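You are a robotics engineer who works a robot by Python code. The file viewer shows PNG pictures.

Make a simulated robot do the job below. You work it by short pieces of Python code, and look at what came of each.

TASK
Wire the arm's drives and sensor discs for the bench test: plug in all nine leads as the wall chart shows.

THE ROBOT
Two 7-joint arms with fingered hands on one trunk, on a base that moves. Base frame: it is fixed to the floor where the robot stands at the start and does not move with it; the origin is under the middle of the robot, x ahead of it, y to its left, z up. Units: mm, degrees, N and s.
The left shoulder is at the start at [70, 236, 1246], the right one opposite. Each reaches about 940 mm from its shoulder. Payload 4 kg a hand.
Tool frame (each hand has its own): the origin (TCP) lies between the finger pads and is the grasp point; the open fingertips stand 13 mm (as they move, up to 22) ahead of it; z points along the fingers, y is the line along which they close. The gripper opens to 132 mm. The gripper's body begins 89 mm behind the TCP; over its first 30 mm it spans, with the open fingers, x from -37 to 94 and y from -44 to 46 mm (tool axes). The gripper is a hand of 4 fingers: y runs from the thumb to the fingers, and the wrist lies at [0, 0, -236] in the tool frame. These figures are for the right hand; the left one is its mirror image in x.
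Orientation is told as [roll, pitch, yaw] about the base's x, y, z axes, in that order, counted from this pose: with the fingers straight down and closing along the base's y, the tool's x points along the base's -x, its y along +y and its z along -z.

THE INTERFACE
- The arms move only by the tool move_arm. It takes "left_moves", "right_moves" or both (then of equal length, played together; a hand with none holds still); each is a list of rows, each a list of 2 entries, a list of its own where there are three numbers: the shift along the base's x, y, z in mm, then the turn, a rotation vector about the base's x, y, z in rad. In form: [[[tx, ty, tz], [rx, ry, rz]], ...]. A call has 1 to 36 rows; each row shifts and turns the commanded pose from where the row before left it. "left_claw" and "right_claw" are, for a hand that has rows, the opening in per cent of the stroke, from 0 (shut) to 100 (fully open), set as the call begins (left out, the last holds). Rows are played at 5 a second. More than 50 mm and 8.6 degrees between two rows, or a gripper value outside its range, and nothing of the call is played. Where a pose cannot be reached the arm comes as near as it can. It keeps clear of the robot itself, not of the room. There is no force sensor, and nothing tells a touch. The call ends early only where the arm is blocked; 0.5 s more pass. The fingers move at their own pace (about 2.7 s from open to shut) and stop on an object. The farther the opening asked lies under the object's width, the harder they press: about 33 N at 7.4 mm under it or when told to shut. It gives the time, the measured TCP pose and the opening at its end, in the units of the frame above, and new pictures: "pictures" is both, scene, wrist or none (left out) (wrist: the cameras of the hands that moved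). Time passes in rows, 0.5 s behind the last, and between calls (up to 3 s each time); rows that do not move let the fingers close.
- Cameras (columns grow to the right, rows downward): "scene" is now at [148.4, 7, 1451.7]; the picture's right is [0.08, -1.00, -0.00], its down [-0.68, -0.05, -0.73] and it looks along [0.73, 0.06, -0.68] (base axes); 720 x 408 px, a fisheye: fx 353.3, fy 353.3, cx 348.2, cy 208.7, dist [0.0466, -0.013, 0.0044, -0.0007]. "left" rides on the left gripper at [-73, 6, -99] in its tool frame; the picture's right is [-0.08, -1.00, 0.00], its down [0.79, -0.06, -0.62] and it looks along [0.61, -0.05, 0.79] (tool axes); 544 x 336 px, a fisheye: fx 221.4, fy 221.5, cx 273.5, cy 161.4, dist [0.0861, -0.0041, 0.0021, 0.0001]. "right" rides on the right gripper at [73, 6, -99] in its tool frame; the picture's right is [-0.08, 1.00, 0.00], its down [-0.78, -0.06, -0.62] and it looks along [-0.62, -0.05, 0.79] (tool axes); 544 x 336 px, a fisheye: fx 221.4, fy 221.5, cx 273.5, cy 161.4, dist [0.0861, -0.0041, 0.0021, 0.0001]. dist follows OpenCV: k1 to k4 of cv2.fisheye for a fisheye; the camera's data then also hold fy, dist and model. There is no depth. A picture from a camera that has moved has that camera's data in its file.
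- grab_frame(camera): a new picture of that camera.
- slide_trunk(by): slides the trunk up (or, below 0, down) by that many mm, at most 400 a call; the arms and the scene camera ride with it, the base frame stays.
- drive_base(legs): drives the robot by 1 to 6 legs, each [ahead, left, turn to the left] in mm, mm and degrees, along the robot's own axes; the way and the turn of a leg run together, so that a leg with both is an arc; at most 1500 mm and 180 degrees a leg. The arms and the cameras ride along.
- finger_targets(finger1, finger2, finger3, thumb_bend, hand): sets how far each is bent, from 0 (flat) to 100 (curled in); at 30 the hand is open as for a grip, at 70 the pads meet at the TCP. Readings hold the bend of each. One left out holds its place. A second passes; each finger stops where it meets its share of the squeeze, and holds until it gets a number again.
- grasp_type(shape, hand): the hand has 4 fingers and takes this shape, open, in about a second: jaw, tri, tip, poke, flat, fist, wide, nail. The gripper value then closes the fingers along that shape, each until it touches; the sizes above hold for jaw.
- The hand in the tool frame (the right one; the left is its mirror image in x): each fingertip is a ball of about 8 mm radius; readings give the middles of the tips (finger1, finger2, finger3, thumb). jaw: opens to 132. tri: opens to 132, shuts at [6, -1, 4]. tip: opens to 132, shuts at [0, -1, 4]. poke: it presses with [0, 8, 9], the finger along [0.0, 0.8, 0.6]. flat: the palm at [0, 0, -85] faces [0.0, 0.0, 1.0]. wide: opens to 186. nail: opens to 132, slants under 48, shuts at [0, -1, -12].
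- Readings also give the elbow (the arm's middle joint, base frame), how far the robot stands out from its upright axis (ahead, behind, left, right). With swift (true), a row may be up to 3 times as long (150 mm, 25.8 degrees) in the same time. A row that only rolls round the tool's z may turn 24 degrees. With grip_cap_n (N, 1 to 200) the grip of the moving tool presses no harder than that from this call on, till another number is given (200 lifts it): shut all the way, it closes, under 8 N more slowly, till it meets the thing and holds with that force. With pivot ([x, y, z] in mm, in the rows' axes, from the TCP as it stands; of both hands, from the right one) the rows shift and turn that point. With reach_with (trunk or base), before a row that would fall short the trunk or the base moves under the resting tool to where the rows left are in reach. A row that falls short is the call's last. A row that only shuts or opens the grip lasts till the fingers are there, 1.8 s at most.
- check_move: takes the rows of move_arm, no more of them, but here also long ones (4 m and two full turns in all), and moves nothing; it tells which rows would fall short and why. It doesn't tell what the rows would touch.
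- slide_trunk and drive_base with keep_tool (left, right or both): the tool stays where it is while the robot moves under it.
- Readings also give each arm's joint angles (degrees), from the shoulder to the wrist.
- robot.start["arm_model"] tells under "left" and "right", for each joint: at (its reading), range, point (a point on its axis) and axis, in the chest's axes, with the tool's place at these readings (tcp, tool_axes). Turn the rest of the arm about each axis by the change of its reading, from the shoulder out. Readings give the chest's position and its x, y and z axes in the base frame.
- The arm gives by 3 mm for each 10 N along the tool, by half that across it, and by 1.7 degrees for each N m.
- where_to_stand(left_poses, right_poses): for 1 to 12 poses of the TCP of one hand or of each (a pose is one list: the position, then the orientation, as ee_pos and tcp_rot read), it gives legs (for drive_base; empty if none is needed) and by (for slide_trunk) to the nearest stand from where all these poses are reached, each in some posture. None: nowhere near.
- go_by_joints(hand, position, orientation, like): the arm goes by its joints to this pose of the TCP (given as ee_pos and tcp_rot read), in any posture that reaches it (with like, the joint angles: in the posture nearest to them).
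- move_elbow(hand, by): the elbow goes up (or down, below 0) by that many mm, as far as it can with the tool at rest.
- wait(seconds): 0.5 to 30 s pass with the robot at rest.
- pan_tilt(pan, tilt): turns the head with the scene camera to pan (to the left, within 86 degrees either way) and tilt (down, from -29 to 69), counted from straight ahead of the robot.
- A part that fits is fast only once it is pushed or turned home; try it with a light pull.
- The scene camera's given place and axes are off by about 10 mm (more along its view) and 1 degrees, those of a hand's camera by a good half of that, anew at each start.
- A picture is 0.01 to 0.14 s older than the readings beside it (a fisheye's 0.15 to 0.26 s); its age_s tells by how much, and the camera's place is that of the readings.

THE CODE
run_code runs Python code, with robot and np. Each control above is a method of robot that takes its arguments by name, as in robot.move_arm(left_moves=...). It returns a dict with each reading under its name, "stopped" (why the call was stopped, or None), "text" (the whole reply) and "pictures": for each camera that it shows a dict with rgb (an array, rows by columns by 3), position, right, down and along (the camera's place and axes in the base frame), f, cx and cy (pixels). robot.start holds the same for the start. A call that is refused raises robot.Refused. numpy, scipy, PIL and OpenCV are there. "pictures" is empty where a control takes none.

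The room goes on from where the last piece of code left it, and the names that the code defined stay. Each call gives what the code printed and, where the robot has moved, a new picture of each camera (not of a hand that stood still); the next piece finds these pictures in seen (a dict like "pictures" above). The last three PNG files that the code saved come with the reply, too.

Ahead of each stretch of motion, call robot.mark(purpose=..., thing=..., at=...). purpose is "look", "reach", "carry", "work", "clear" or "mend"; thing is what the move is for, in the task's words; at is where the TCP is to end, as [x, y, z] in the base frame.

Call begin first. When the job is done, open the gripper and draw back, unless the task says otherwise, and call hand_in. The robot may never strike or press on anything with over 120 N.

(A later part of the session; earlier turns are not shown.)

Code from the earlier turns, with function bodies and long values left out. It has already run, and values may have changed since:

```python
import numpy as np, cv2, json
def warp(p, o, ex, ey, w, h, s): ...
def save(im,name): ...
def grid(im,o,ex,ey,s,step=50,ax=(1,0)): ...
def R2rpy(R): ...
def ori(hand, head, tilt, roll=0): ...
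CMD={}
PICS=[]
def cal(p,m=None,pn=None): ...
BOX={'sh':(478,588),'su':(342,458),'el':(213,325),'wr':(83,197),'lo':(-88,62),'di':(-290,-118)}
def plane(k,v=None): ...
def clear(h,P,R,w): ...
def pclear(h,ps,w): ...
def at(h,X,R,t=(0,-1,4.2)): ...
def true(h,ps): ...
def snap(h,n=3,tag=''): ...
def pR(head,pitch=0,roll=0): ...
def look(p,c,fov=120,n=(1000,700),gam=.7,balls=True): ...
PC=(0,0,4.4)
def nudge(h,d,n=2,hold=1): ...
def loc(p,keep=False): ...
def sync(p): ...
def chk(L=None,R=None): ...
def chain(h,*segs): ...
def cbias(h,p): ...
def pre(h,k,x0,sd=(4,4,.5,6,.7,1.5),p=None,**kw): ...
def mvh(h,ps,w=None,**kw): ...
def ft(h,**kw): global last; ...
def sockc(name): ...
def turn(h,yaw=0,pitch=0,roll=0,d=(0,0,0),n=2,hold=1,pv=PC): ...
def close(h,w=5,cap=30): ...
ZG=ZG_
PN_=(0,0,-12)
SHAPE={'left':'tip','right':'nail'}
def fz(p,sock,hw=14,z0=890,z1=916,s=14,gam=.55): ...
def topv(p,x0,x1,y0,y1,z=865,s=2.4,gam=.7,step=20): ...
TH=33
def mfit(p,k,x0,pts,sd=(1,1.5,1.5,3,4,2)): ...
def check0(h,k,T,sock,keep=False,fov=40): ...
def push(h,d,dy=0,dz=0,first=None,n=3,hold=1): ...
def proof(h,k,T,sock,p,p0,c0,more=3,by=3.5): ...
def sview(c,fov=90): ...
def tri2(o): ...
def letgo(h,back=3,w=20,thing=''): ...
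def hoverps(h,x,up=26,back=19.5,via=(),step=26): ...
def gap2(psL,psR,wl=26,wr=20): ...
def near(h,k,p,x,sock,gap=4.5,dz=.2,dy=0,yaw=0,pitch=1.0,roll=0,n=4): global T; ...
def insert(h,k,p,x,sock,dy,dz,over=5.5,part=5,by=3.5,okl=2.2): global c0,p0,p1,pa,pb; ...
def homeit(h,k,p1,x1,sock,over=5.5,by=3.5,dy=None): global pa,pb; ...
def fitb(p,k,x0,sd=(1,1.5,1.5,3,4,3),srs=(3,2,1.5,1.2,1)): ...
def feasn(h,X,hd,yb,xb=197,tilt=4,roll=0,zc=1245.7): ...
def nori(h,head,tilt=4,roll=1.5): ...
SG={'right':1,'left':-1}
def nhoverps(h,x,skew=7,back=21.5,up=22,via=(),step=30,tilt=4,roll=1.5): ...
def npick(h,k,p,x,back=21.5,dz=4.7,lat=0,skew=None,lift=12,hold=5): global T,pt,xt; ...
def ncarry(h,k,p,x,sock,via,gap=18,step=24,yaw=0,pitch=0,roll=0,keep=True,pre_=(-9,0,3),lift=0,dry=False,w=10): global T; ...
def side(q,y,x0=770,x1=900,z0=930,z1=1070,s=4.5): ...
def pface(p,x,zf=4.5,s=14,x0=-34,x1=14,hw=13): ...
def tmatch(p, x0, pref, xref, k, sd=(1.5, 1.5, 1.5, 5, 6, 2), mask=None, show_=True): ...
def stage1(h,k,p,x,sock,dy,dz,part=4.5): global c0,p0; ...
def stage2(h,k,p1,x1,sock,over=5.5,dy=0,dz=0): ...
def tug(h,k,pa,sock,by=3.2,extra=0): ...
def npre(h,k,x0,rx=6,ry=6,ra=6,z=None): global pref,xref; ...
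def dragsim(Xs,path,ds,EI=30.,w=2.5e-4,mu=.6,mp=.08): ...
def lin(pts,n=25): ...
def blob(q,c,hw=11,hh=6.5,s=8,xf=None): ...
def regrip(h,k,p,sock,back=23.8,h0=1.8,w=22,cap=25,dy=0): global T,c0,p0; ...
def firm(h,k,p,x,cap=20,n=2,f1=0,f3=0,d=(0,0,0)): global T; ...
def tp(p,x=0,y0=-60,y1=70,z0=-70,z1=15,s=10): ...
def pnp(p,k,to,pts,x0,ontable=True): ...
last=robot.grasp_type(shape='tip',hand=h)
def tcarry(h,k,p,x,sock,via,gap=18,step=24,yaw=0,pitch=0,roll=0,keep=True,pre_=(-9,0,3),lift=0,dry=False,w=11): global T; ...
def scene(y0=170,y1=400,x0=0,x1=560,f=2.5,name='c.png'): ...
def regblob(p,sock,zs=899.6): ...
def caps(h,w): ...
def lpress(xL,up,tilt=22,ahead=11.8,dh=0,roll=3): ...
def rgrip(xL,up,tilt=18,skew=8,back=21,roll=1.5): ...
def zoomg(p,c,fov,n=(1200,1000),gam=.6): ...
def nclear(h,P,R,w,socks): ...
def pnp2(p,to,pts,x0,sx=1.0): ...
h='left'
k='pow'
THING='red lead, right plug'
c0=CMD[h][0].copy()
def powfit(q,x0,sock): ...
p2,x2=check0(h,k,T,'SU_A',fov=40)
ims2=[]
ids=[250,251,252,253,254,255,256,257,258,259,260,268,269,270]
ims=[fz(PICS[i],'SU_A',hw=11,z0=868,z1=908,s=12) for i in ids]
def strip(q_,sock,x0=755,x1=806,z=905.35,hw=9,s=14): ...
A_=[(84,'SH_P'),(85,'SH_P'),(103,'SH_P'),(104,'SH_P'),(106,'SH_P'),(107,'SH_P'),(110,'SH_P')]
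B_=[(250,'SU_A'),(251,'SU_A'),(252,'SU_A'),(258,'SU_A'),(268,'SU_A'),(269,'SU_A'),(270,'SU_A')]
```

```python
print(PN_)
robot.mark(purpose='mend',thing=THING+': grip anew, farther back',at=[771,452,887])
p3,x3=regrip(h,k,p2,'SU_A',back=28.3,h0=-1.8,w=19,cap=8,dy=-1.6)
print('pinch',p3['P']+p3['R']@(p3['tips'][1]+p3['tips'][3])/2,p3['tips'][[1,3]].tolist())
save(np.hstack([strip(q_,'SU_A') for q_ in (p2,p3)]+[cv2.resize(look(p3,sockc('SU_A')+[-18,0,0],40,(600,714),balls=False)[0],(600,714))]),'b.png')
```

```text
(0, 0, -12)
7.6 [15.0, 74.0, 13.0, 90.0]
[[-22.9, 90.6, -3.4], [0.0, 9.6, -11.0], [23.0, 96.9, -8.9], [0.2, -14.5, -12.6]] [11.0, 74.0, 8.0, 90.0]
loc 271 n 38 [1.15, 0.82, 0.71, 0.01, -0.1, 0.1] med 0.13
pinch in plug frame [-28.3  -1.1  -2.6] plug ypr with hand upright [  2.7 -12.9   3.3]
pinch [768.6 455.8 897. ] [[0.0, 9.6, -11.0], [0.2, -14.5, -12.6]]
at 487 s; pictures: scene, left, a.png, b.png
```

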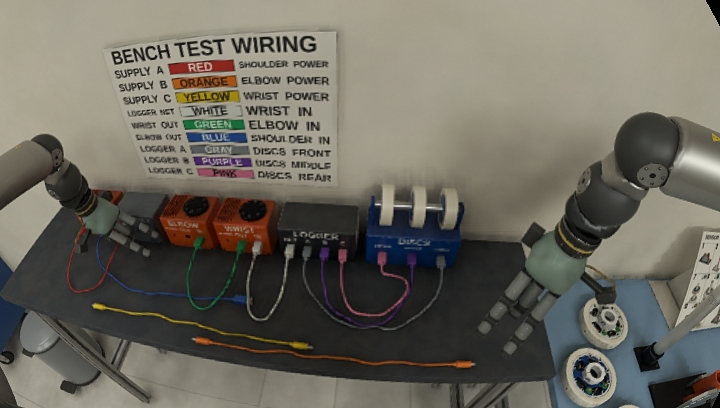

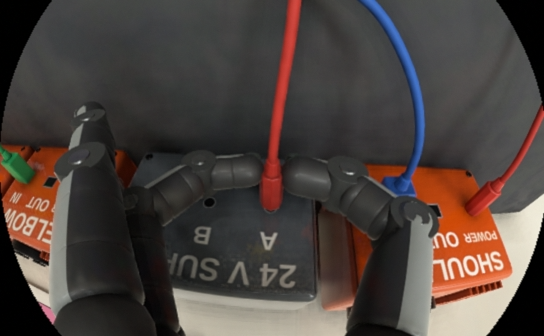

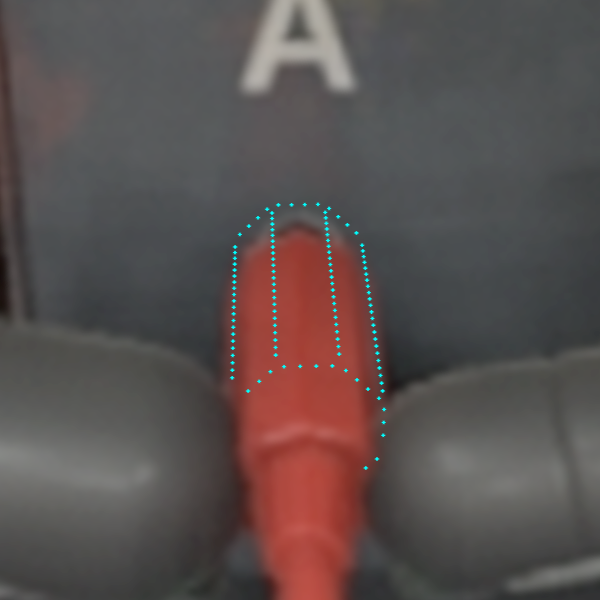

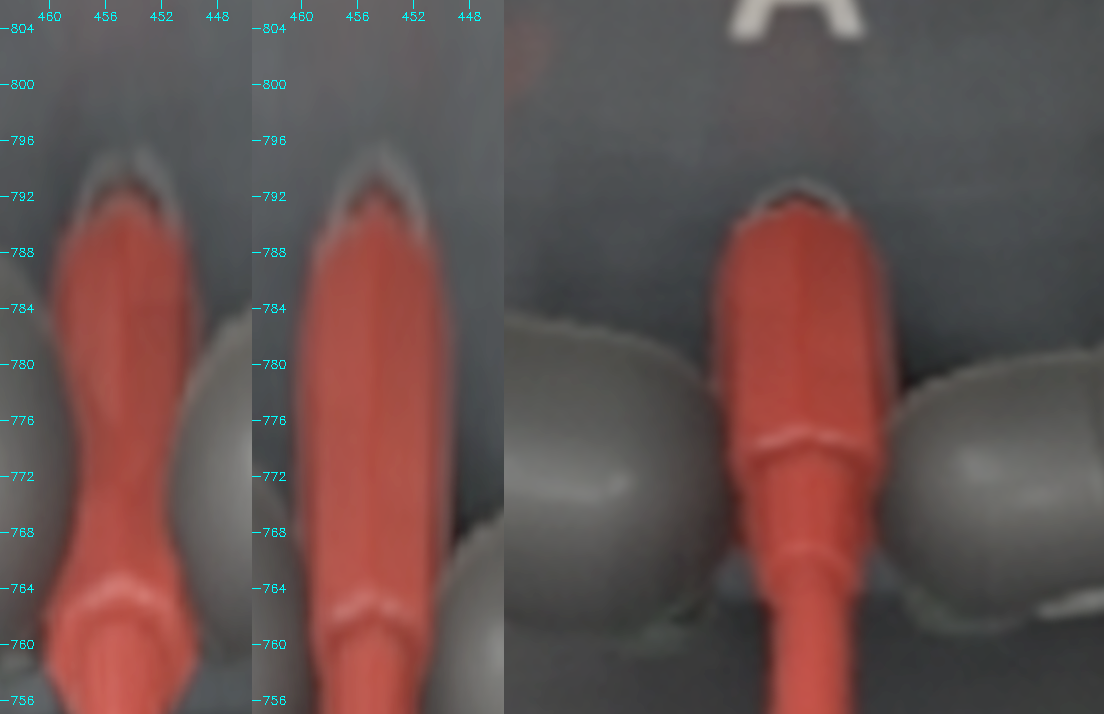

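```python
def about(h,X,p,yaw=0,pitch=0,roll=0,d=(0,0,0),n=2,hold=1):
    pv=p['R'].T@(np.array(X,float)-p['P']); return turn(h,yaw=yaw,pitch=pitch,roll=roll,d=d,n=n,hold=hold,pv=pv)
robot.mark(purpose='work',thing=THING+' into SUPPLY A',at=[777,452,889])
r=mvh(h,about(h,sockc('SU_A')+[2,0,0],p3,yaw=1.0,pitch=-3.8,n=2,hold=0),quiet=True)
r=mvh(h,[CMD[h]]*2,w=0,grip_cap_n=200,quiet=True); print(r[h+'_grip_width'],r[h+'_bend']); ft(h,finger1=0,finger3=0)
def chkp(h,sock,prev=None):
    q_=snap(h); loc(q_); sync(q_); print('hand',q_['P'],R2rpy(q_['R']),'pinch',q_['P']+q_['R']@(q_['tips'][1]+q_['tips'][3])/2,q_['tips'][[1,3]].tolist(),'true-cmd',q_['P']-CMD[h][0])
    save(np.hstack([strip(a_,sock) for a_ in ([prev] if prev else [])+[q_]]+[look(q_,sockc(sock)+[-18,0,0],40,(600,714),balls=False)[0]]),'b.png'); return q_
print('before true-cmd',p3['P']-c0)
p4=chkp(h,'SU_A',p3)
```

```text
5.7 [13.0, 74.0, 10.0, 91.0]
[[-22.8, 101.0, -10.3], [0.2, 10.4, -12.8], [23.0, 101.8, -12.8], [-0.1, -13.3, -13.8]] [2.0, 74.0, 1.0, 91.0]
before true-cmd [-1.1  0.9 -2.4]
loc 272 n 35 [-0.44, 0.64, 0.71, -0.0, -0.03, 0.04] med 0.13
hand [770.3 452.2 888.1] [  2.8   9.2 179. ] pinch [768.3 454.4 901.2] [[0.2, 10.4, -12.8], [-0.1, -13.3, -13.8]] true-cmd [-0.9  0.9 -1.8]
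at 490 s; pictures: scene, left, b.png
```

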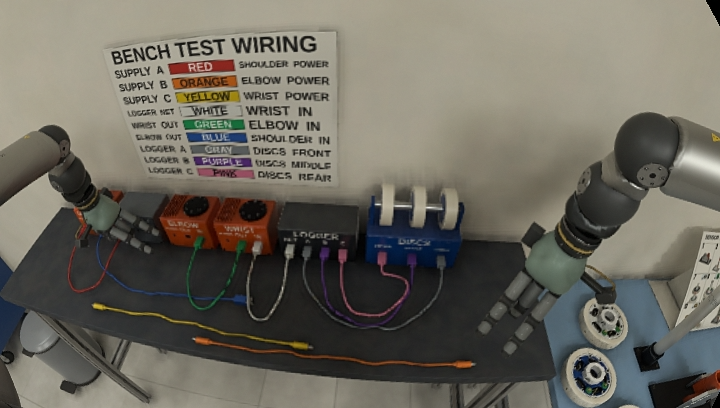

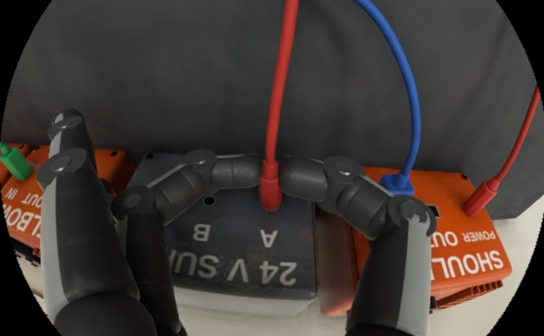

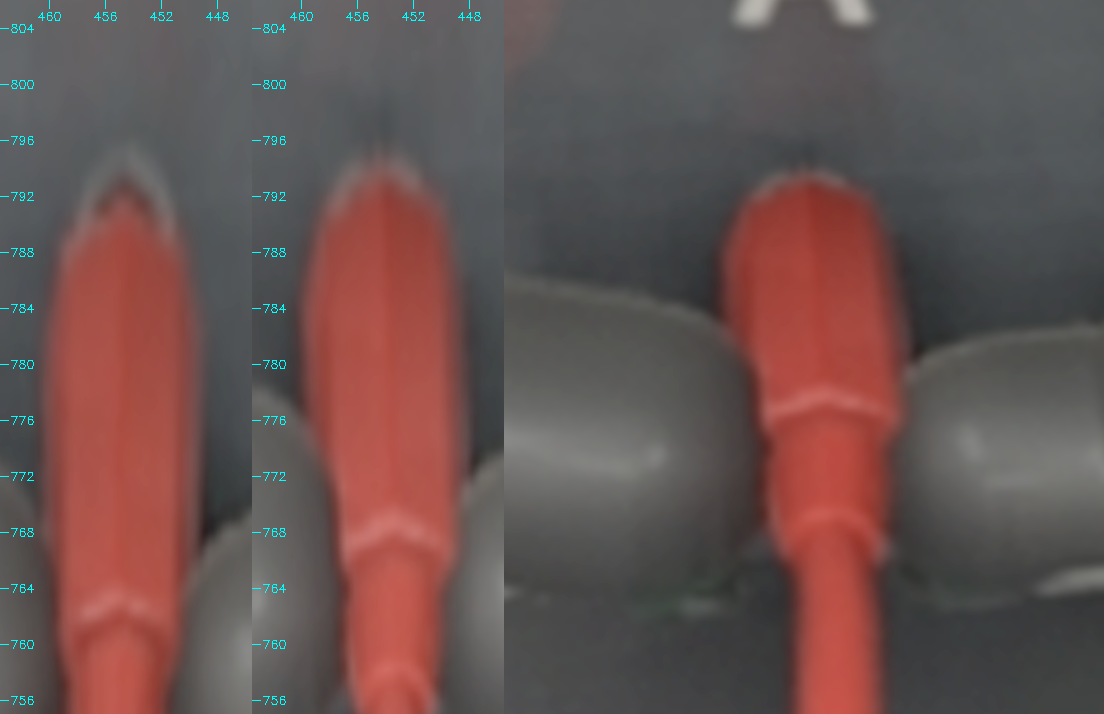

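```python
P_,R_=CMD[h]; c0=P_.copy(); p0=p4
ps=[(P_+[1.5,.45,-.6],R_),(P_+[3,.9,-1.2],R_),(P_+[4.5,.9,-1.2],R_),(P_+[4.5,.9,-1.2],R_)]
mvh(h,ps,quiet=True); p5=chkp(h,'SU_A',p4)
```

```text
loc 273 n 35 [-1.17, 0.64, 0.58, -0.04, -0.04, 0.06] med 0.15
hand [770.8 453.3 886. ] [  2.8   9.  179. ] pinch [769.2 454.6 898.9] [[0.2, 10.4, -12.8], [0.6, -11.6, -13.2]] true-cmd [-4.9  1.1 -2.6]
at 491 s; pictures: scene, b.png
```

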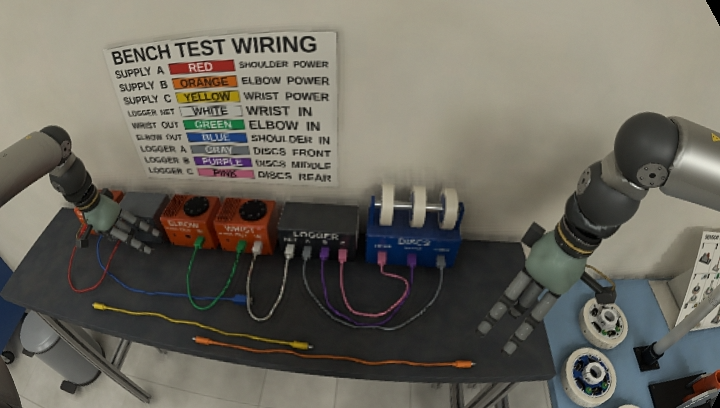

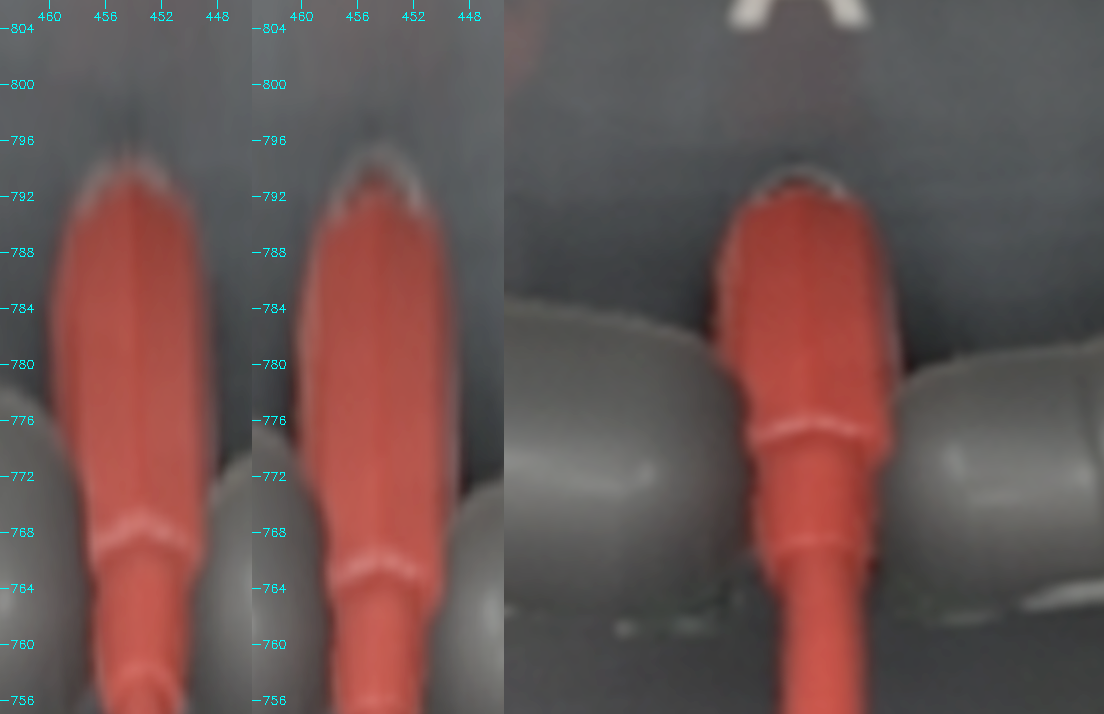

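```python
P_,R_=CMD[h]
ps=[(P_+[1.2,.2,.3],R_),(P_+[2.5,.2,.5],R_),(P_+[2.5,.2,.5],R_)]
mvh(h,ps,quiet=True); p6=chkp(h,'SU_A',p5); print(last['chest position'])
```

```text
loc 274 n 37 [-0.07, 1.36, 0.57, -0.06, -0.01, -0.05] med 0.16
hand [772.4 453.5 886.3] [  2.8   9.1 179. ] pinch [770.8 454.7 899.2] [[0.2, 10.4, -12.8], [0.6, -11.6, -13.2]] true-cmd [-5.8  1.1 -2.8]
[202.0, -128.0, 1245.4]
at 492 s; pictures: scene, b.png
```

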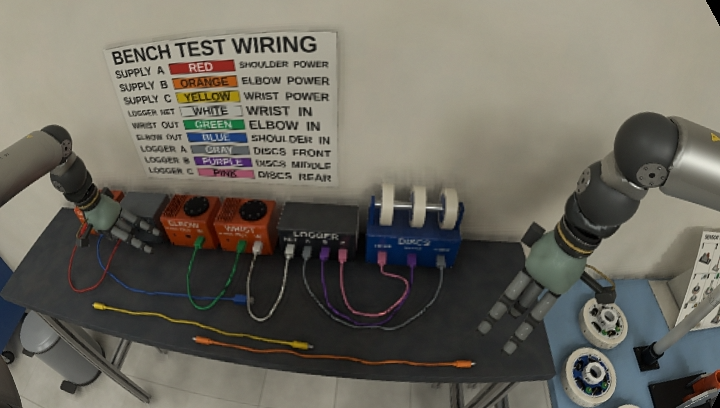

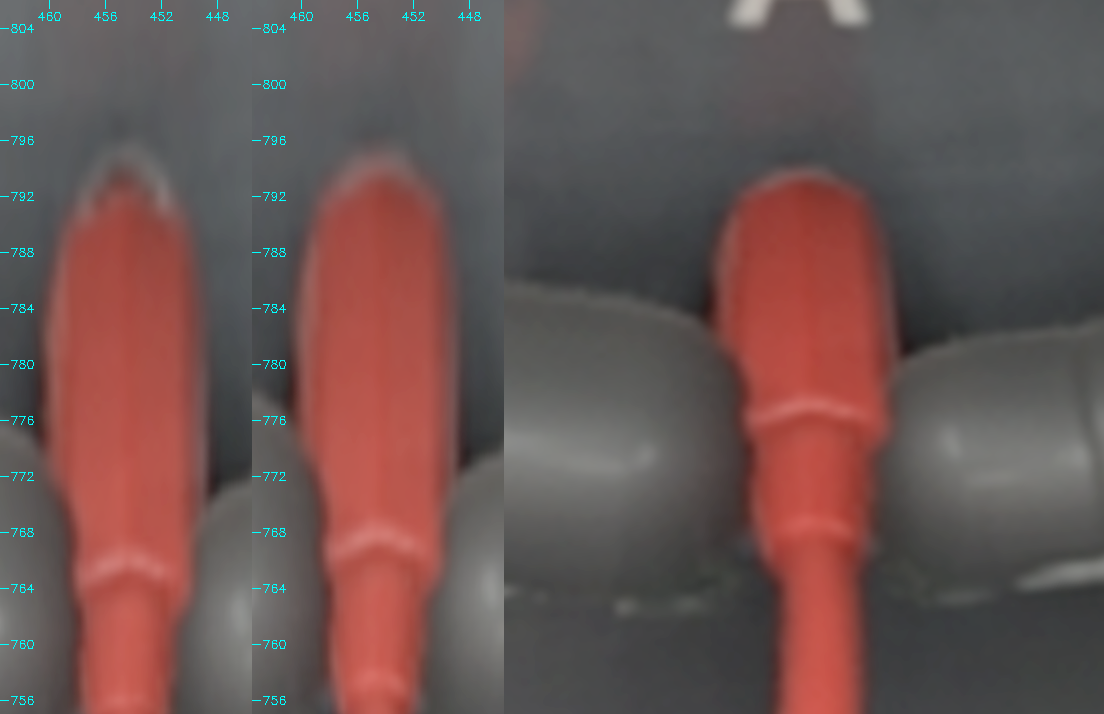

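```python
push(h,4.5,0,0,n=3,hold=1); p7=chkp(h,'SU_A',p6); print(last['chest position'])
```

```text
loc 275 n 36 [-0.51, 0.49, 0.35, -0.04, 0.02, -0.16] med 0.16
hand [776.2 453.7 886. ] [  2.7   9.1 178.4] pinch [774.6 455.  898.8] [[0.2, 10.4, -12.8], [0.6, -11.6, -13.2]] true-cmd [-6.5  1.3 -3.2]
[201.8, -126.6, 1245.9]
at 493 s; pictures: scene, left, b.png
```

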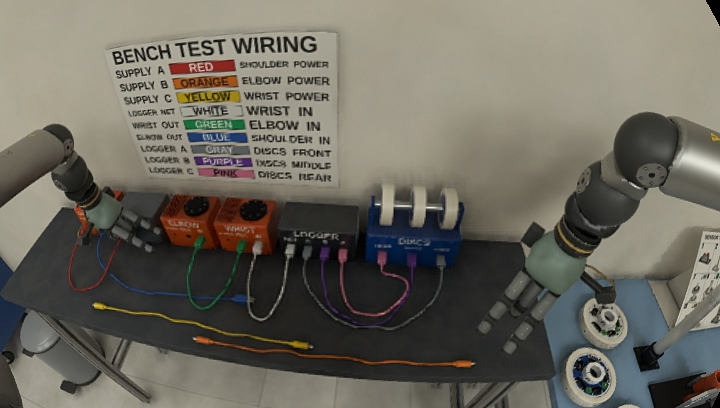

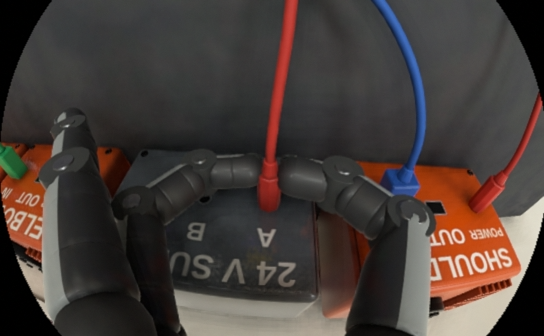

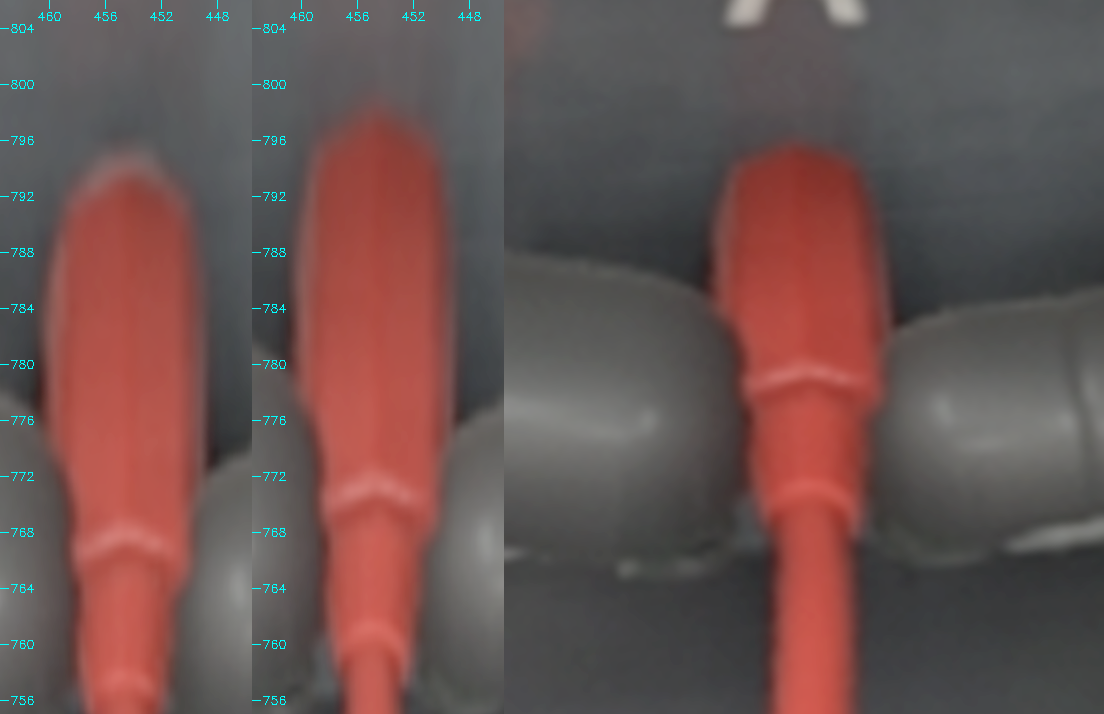

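```python
push(h,1.5,0,0,n=1,hold=1); p8=chkp(h,'SU_A',p7)
lag=(CMD[h][0]-c0)[0]-(p8['P']-p0['P'])[0]; print('lag',lag)
mvh(h,nudge(h,(-lag-2.2,0,0),3,1),quiet=True); p9=chkp(h,'SU_A',p8)
save(np.hstack([strip(a_,'SU_A') for a_ in (p7,p8,p9)]),'c.png')
```

```text
loc 276 n 37 [-0.41, 0.49, 0.4, -0.08, -0.03, -0.08] med 0.15
hand [776.6 453.8 885.9] [  2.6   9.1 178.2] pinch [775.  455.  898.8] [[0.2, 10.4, -12.8], [0.6, -11.6, -13.2]] true-cmd [-7.6  1.4 -3.2]
lag 6.713051962259442
loc 277 n 38 [0.49, 0.65, 0.43, -0.03, -0.1, 0.09] med 0.13
hand [775.9 453.  887. ] [  2.7   9.4 178.5] pinch [774.1 454.4 899.1] [[-0.4, 10.0, -11.3], [0.6, -11.6, -13.2]] true-cmd [ 0.6  0.6 -2.1]
at 494 s; pictures: scene, b.png, c.png
```

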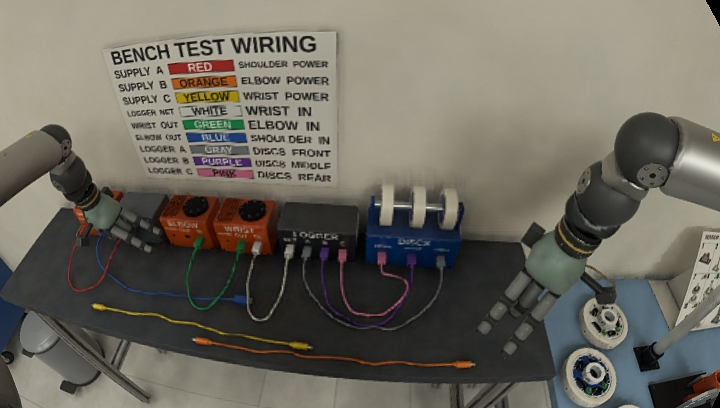

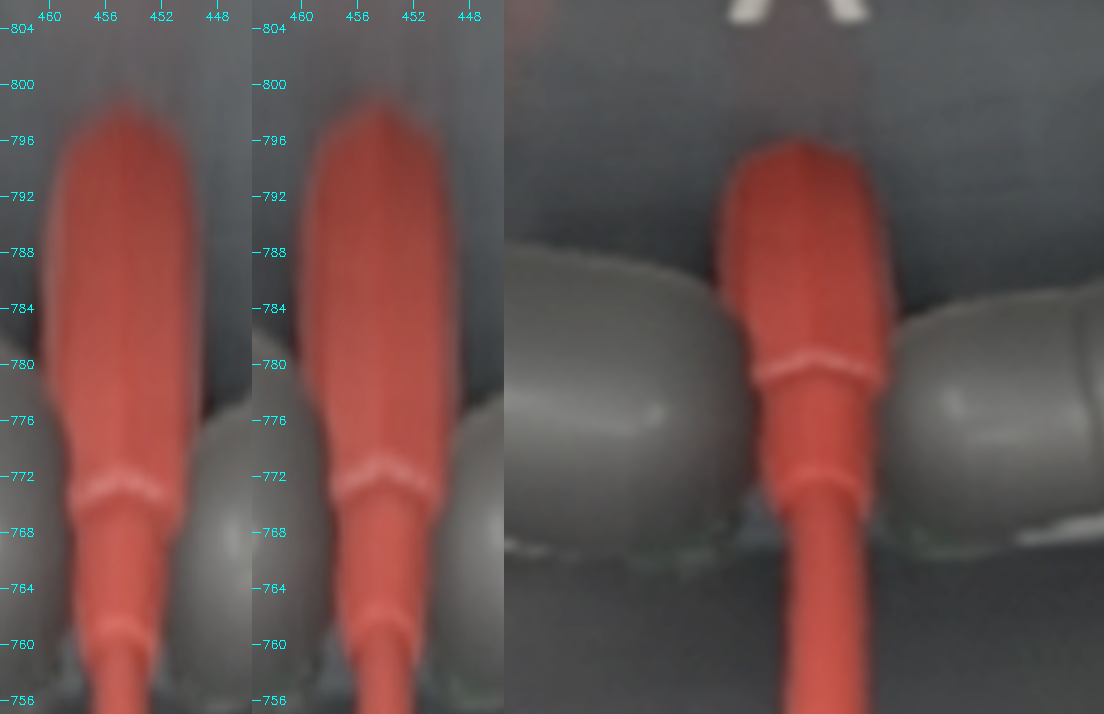

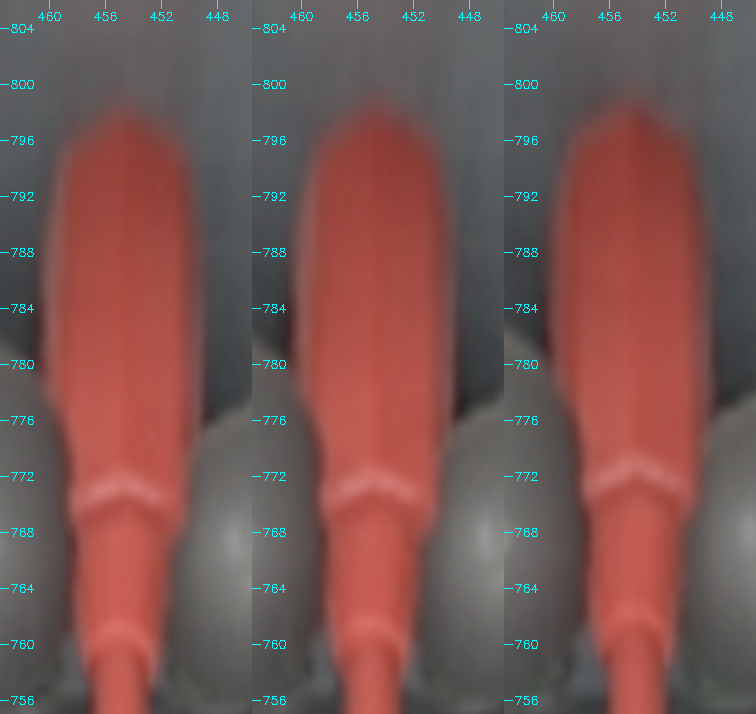

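```python
sc=robot.grab_frame(camera='scene')['pictures']['scene']; print([ (q_['id']) for q_ in PICS if 'hand' not in q_ or q_['hand'] not in('left','right')][-5:])
```

```text
[165, 175, 184, 215, 224]
at 494 s; pictures: none, as the robot has not moved
```

```python
ps_=snap('scene',n=6); save(topv(ps_,540,820,-60,480,z=866,s=3.2),'a.png')
save(topv(PICS[266],560,800,150,620,z=864,s=3),'b.png')
```

```text
at 494 s; pictures: a.png, b.png
```

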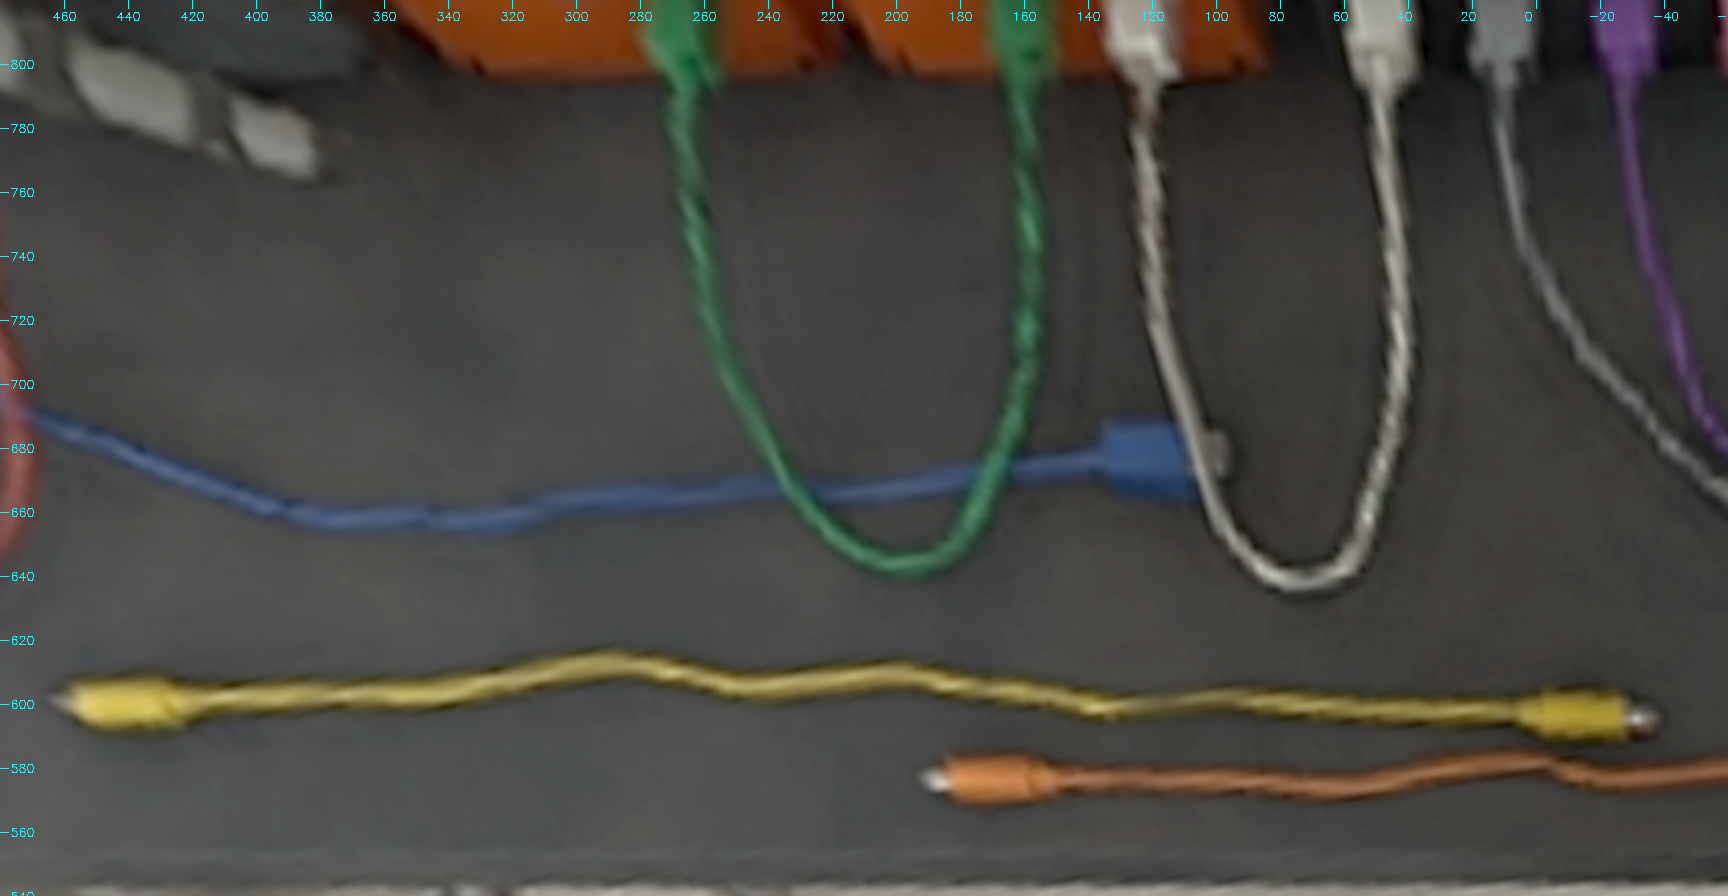

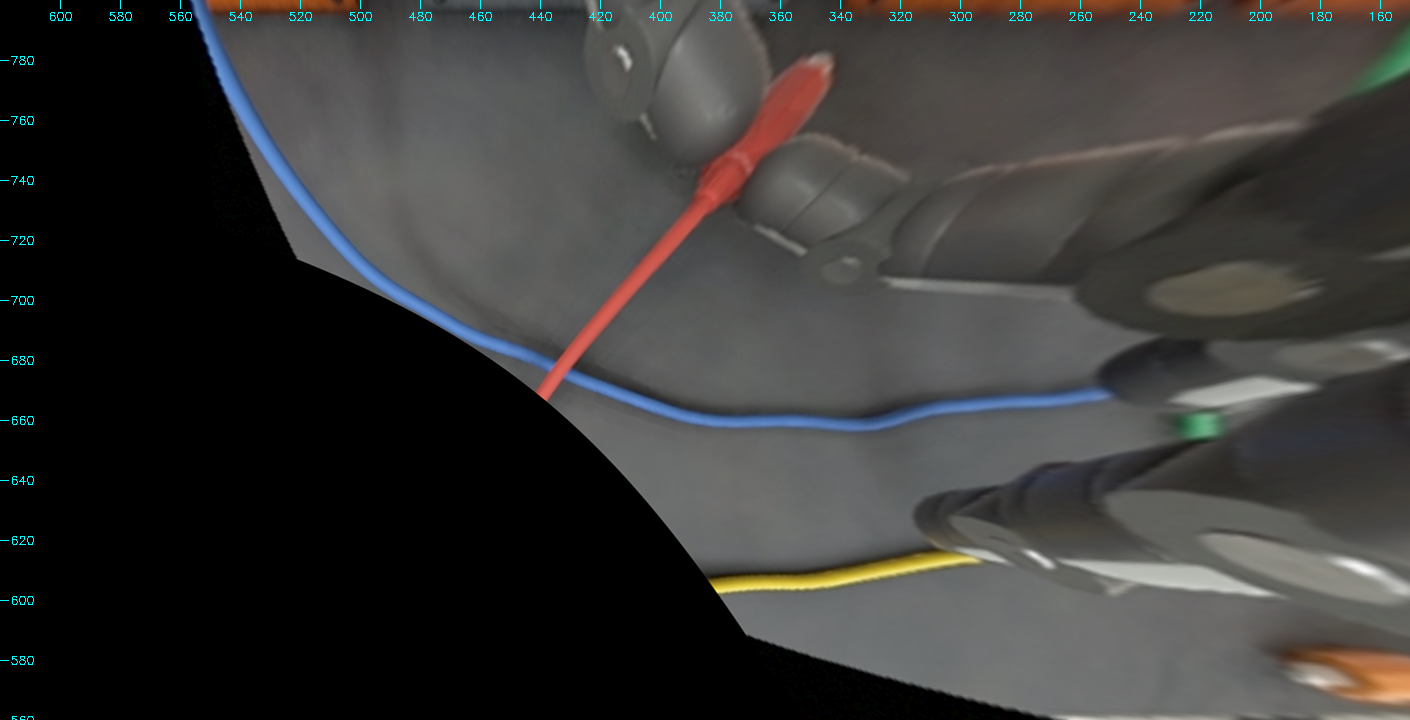

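```python
letgo(h,0,24)
k='net'; THING='blue lead, right plug'
xb=np.array([677,106,866.4,-85,0,0.])
G=xb[:3]+pR(xb[3])@[-20,0,0]
P_,R_=CMD[h]
ps=chain(h,([(P_+[-10,0,22],R_)],12),([at(h,(725,400,965),nori(h,-18,15,0),PC),at(h,(680,220,965),ori(h,-62,28),PC),at(h,G+pR(xb[3])@[-12,0,72],ori(h,xb[3],TH),PC)],34))
pclear(h,true(h,ps),24); print(len(ps),chk(L=ps))
robot.mark(purpose='reach',thing=THING,at=list(G)); mvh(h,ps)
r=robot.grasp_type(shape='tip',hand='left'); SHAPE['left']='tip'; last=r; print(r['left_bend'],r['stopped'])
p=snap(h); loc(p); sync(p); cbias(h,p)
save(look(p,xb[:3]+[0,20,0],80,(1100,800))[0],'a.png')
```

```text
opened to 24.7 [3.0, 68.0, 0.0, 51.0]
clear (box,table) {'thumb': (18.9, 36.4), 'finger': (21.2, 38.3), 'rear': (46.4, 39.4), 'front': (1.4, 46.7), 'cam': (109.6, 108.1), 'palm': (29.3, 118.4)}
15 True
t 499.4 stopped None base [196.7, -129.6, 0.1] chest [203.2, -128.1, 1246.4]
left [673.1, 141.4, 942.6] [-0.1, 33.2, 94.9] w 24.7 q [107.0, 73.2, -117.0, 112.0, -54.2, 24.0, -42.0]
 err left [-1.7  0.8 -1. ] [-0.2 -0.1 -0. ] None
[3.0, 31.0, 1.0, 31.0] None
loc 279 n 17 [-1.18, 0.18, 0.28, 0.05, -0.06, 0.03] med 0.12
bias [-1.7  0.6 -1.2]
at 500 s; pictures: scene, left, a.png
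```

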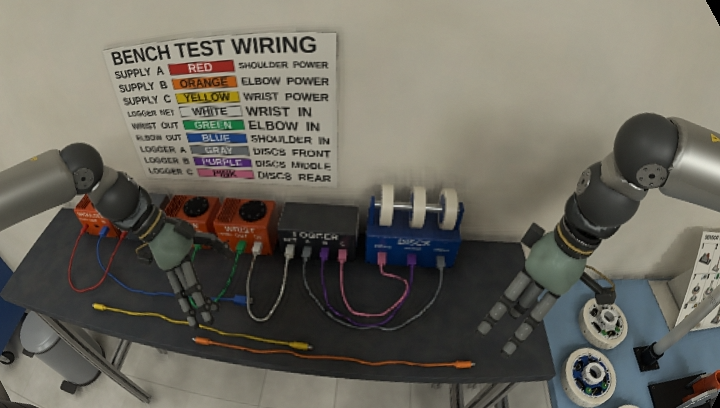

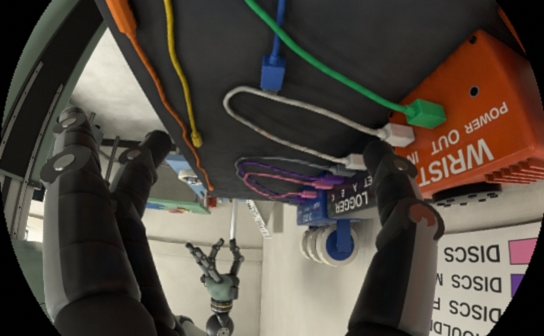

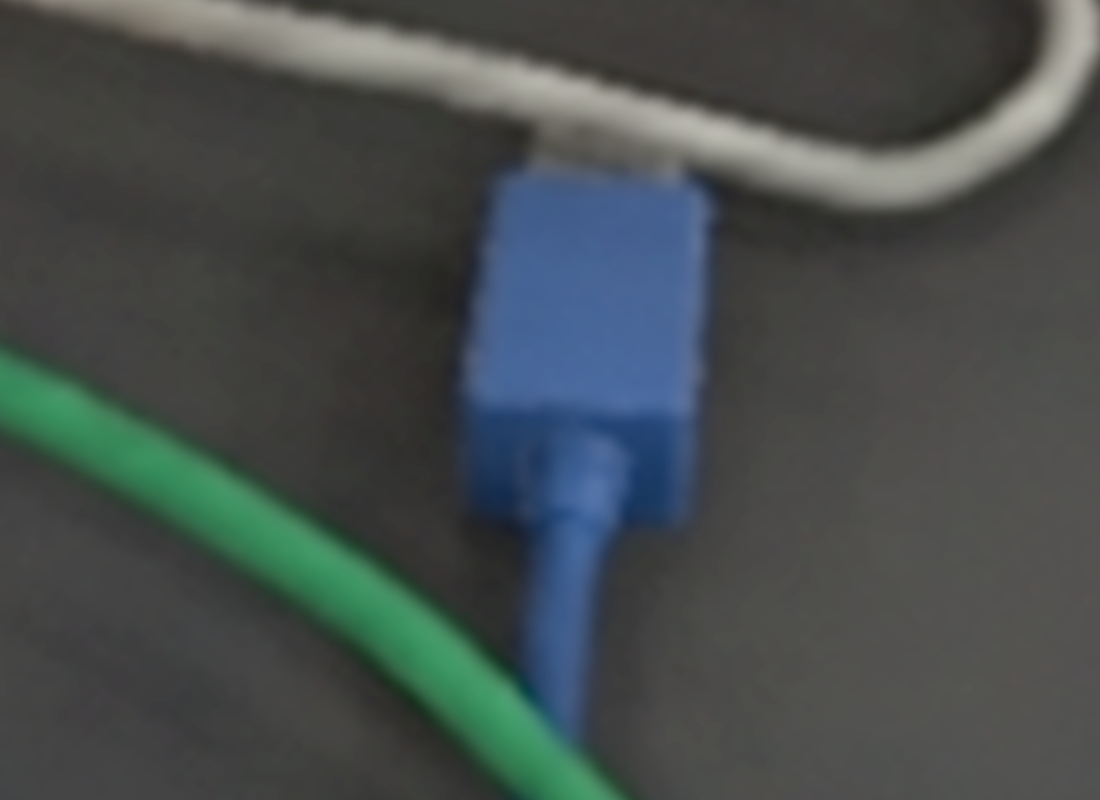

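```python
p,x=pre(h,k,xb,p=p,rx=6,ry=6,ra=8)
G=x[:3]+pR(x[3])@[-19.5,0,0]; G[2]=ZG; Rg=ori(h,x[3],TH)
ps=chain(h,([at(h,G+pR(x[3])@[-2,0,24],Rg,PC)],5)); ps+=[ps[-1]]*2; print(len(ps))
pclear(h,true(h,ps),26); mvh(h,ps,26)
p,x=pre(h,k,x,rx=3,ry=3,ra=4); cbias(h,p)
```

```text
fit net [675.4, 108.2, 866.7, -86.8, -0.5, -0.2] sd [0.1, 0.6, 0.4, 0.3, 0.4, 1.1] inl 0.77
pinch in plug frame [-31.3  -0.3  71.8] plug ypr with hand upright [ -2.2 -33.6  -1.4]
hand [673.1 141.2 942.4] pinch [673.3 138.8 938.7]
12
clear (box,table) {'thumb': (64.2, 24.4), 'finger': (137.0, 25.5), 'rear': (153.9, 27.0), 'front': (153.9, 52.1), 'cam': (106.2, 65.3), 'palm': (87.8, 112.2)}
t 503.6 stopped None base [196.7, -129.6, 0.1] chest [203.5, -128.4, 1246.3]
left [674.2, 130.2, 899.3] [0.2, 33.2, 93.1] w 25.8 q [100.9, 69.9, -118.2, 109.3, -48.9, 22.2, -44.7]
 err left [-1.5 -1.3  0.1] [-0.2  0.2 -0.3] None
loc 280 n 20 [-0.3, 0.48, -0.25, 0.04, -0.02, 0.04] med 0.1
fit net [675.4, 108.5, 867.1, -87.1, 0.2, -1.0] sd [0.1, 0.6, 0.3, 0.3, 0.4, 0.8] inl 0.80
pinch in plug frame [-19.4  -0.6  28.2] plug ypr with hand upright [ -0.1 -33.   -0.7]
hand [673.7 130.4 898.9] pinch [673.8 128.  895.2]
bias [-2.  -1.  -0.3]
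at 504 s; pictures: scene, left, a.png
```

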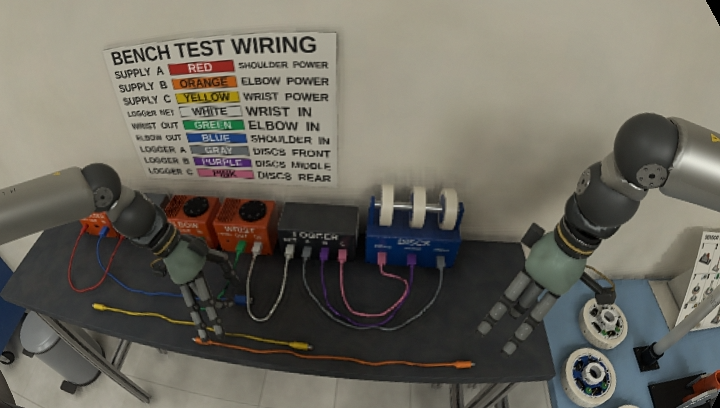

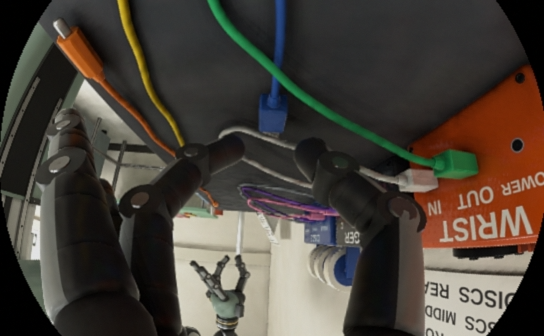

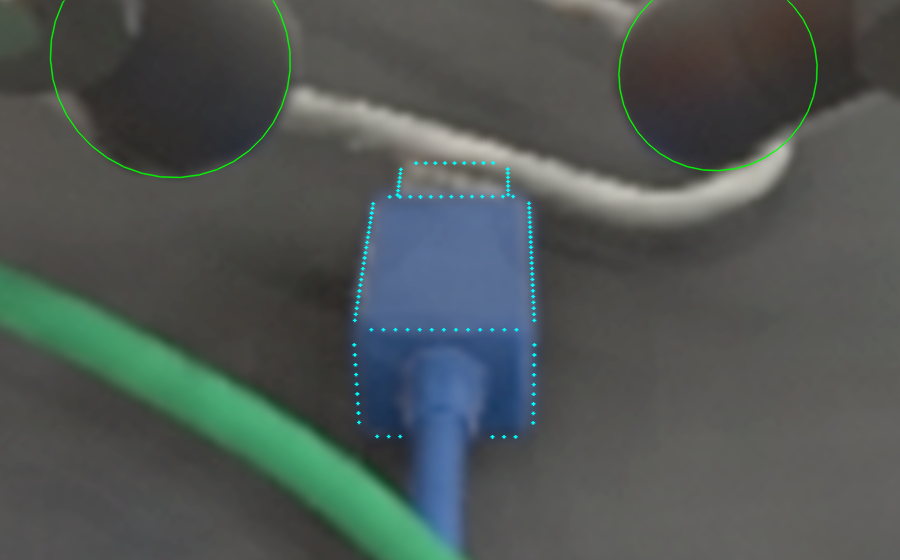

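```python
print([np.round(p['P']+p['R']@t_,1).tolist() for t_ in p['tips']])
im=topv(p,540,800,60,260,z=866,s=4)
save(im,'a.png')
for kk,c in caps(h,26).items():
    if kk in('rear','front','thumb'): print(kk,np.round(np.c_[p['P']+c[::2,:3]@p['R'].T+[0,0,-25],c[::2,3]],0).tolist())
```

```text
[[570.9, 150.4, 895.9], [652.3, 126.9, 894.6], [572.6, 112.5, 921.4], [697.0, 129.3, 895.3]]
thumb [[697.0, 129.0, 870.0, 10.0], [700.0, 133.0, 876.0, 10.0], [703.0, 138.0, 882.0, 10.0], [704.0, 140.0, 885.0, 10.0], [712.0, 146.0, 895.0, 11.0], [719.0, 153.0, 904.0, 11.0], [723.0, 156.0, 909.0, 12.0], [717.0, 166.0, 924.0, 12.0], [711.0, 176.0, 940.0, 12.0]]
rear [[571.0, 151.0, 872.0, 8.0], [576.0, 155.0, 877.0, 8.0], [581.0, 159.0, 882.0, 8.0], [584.0, 160.0, 885.0, 8.0], [594.0, 167.0, 894.0, 9.0], [604.0, 173.0, 903.0, 9.0], [608.0, 176.0, 908.0, 10.0], [619.0, 184.0, 919.0, 10.0], [629.0, 192.0, 930.0, 10.0]]
front [[573.0, 113.0, 897.0, 8.0], [578.0, 116.0, 902.0, 8.0], [583.0, 120.0, 908.0, 8.0], [586.0, 122.0, 910.0, 8.0], [596.0, 128.0, 919.0, 9.0], [606.0, 135.0, 928.0, 9.0], [611.0, 138.0, 933.0, 10.0], [621.0, 146.0, 944.0, 10.0], [631.0, 154.0, 955.0, 10.0]]
at 504 s; pictures: a.png
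```

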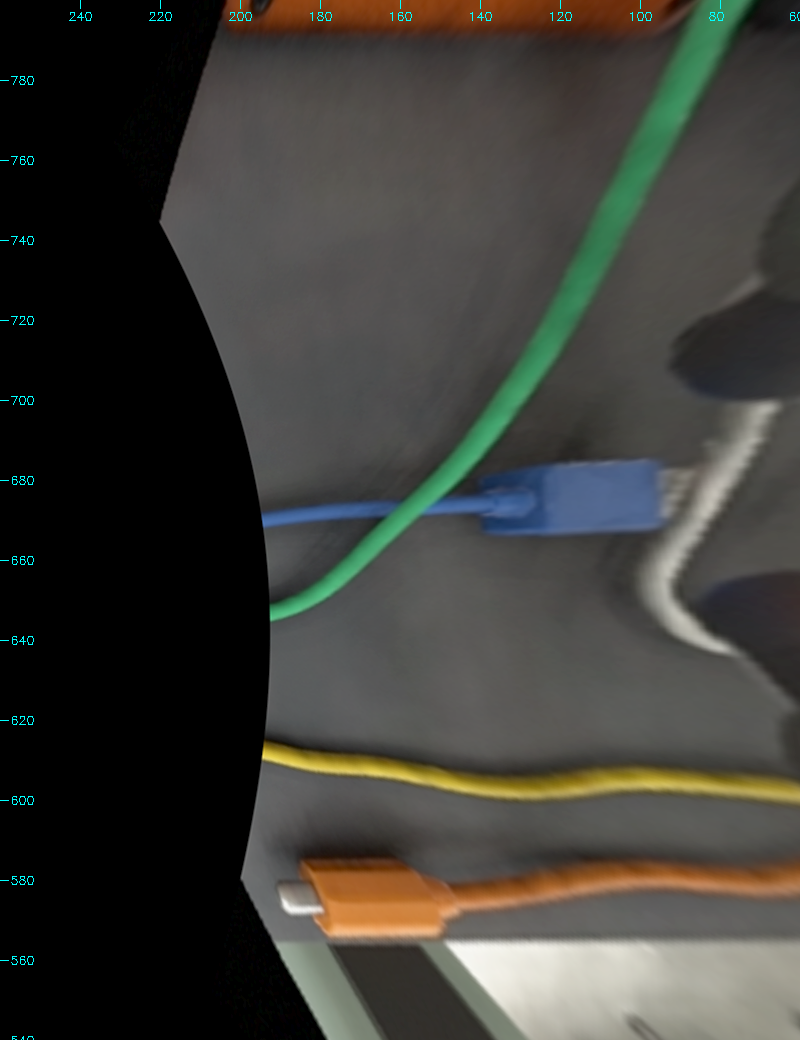

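```python
for t_,rl,hd in [(33,0,0),(28,0,0),(28,2.5,0),(28,0,-2),(26,2,0)]:
    R_=nori(h,hd,t_,rl); P_=sockc('EL_O')+[-20.2,0,3.5]-R_@PC
    print(t_,rl,hd,nclear(h,P_,R_,12,{'EL_I':'net'}),clear(h,P_,R_,12))
Rg=nori(h,x[3],28,2.3); G=x[:3]+pR(x[3])@[-20.5,0,0]; G[2]=870.9; Pg=G-Rg@PC
print([np.round(Pg+Rg@t_,1).tolist() for t_ in p['tips']],PC)
```

```text
33 0 0 {'finger EL_I': np.float64(-2.6)} {'thumb': (np.float64(10.9), np.float64(33.5)), 'finger': (np.float64(12.2), np.float64(34.6)), 'rear': (np.float64(40.6), np.float64(36.1)), 'front': (np.float64(2.0), np.float64(61.2)), 'cam': (np.float64(130.9), np.float64(74.4)), 'palm': (np.float64(60.0), np.float64(121.3))}
28 0 0 {'finger EL_I': np.float64(-2.3)} {'thumb': (np.float64(10.8), np.float64(33.6)), 'finger': (np.float64(12.2), np.float64(34.6)), 'rear': (np.float64(40.4), np.float64(38.6)), 'front': (np.float64(-0.2), np.float64(60.2)), 'cam': (np.float64(126.4), np.float64(85.2)), 'palm': (np.float64(55.1), np.float64(125.2))}
28 2.5 0 {'finger EL_I': np.float64(-1.3)} {'thumb': (np.float64(10.8), np.float64(32.9)), 'finger': (np.float64(12.2), np.float64(35.2)), 'rear': (np.float64(40.4), np.float64(43.0)), 'front': (np.float64(-0.2), np.float64(64.6)), 'cam': (np.float64(126.4), np.float64(84.7)), 'palm': (np.float64(54.4), np.float64(124.1))}
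28 0 -2 {'finger EL_I': np.float64(-2.2)} {'thumb': (np.float64(10.3), np.float64(33.6)), 'finger': (np.float64(12.7), np.float64(34.6)), 'rear': (np.float64(43.9), np.float64(38.6)), 'front': (np.float64(3.3), np.float64(60.2)), 'cam': (np.float64(126.0), np.float64(85.2)), 'palm': (np.float64(54.5), np.float64(125.2))}
26 2 0 {'finger EL_I': np.float64(-1.4)} {'thumb': (np.float64(10.8), np.float64(33.0)), 'finger': (np.float64(12.2), np.float64(35.1)), 'rear': (np.float64(40.2), np.float64(43.1)), 'front': (np.float64(-1.1), np.float64(63.3)), 'cam': (np.float64(124.5), np.float64(89.0)), 'palm': (np.float64(52.6), np.float64(125.7))}
[[571.6, 151.4, 877.7], [652.8, 128.0, 871.0], [574.2, 111.4, 899.7], [697.5, 130.3, 870.2]] (0, 0, 4.4)
at 504 s; pictures: none, as the robot has not moved
```

```python
G=x[:3]+pR(x[3])@[-20.8,0,0]; G[2]=871.0; Rg=nori(h,x[3],28,2.4)
ps=chain(h,([at(h,G+[0,0,10],Rg,PC),at(h,G,Rg,PC)],7)); ps+=[ps[-1]]
mvh(h,ps,quiet=True); close(h,5,30)
p,x=pre(h,k,x,rx=3,ry=3,ra=4); print(p['tips'].tolist())
```

```text
w 12.3 [10.0, 67.0, 17.0, 66.0]
[[-22.3, 101.2, -11.0], [0.3, 12.9, 5.2], [23.3, 103.3, -13.1], [0.0, -13.1, 1.9]] [1.0, 67.0, 1.0, 66.0]
loc 281 n 19 [0.16, -0.28, 0.11, 0.03, -0.03, -0.05] med 0.09
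fit net [674.6, 108.7, 866.9, -86.2, -0.7, -0.2] sd [0.1, 0.9, 0.4, 0.5, 0.3, 1.1] inl 0.82
pinch in plug frame [-22.5   1.1   3.7] plug ypr with hand upright [  1.2 -28.7   2.7]
hand [674.2 133.3 874.7] pinch [674.1 131.2 870.8]
[[-22.3, 101.2, -11.0], [0.3, 12.9, 5.2], [23.3, 103.3, -13.1], [0.0, -13.1, 1.9]]
at 508 s; pictures: scene, left, a.png
```

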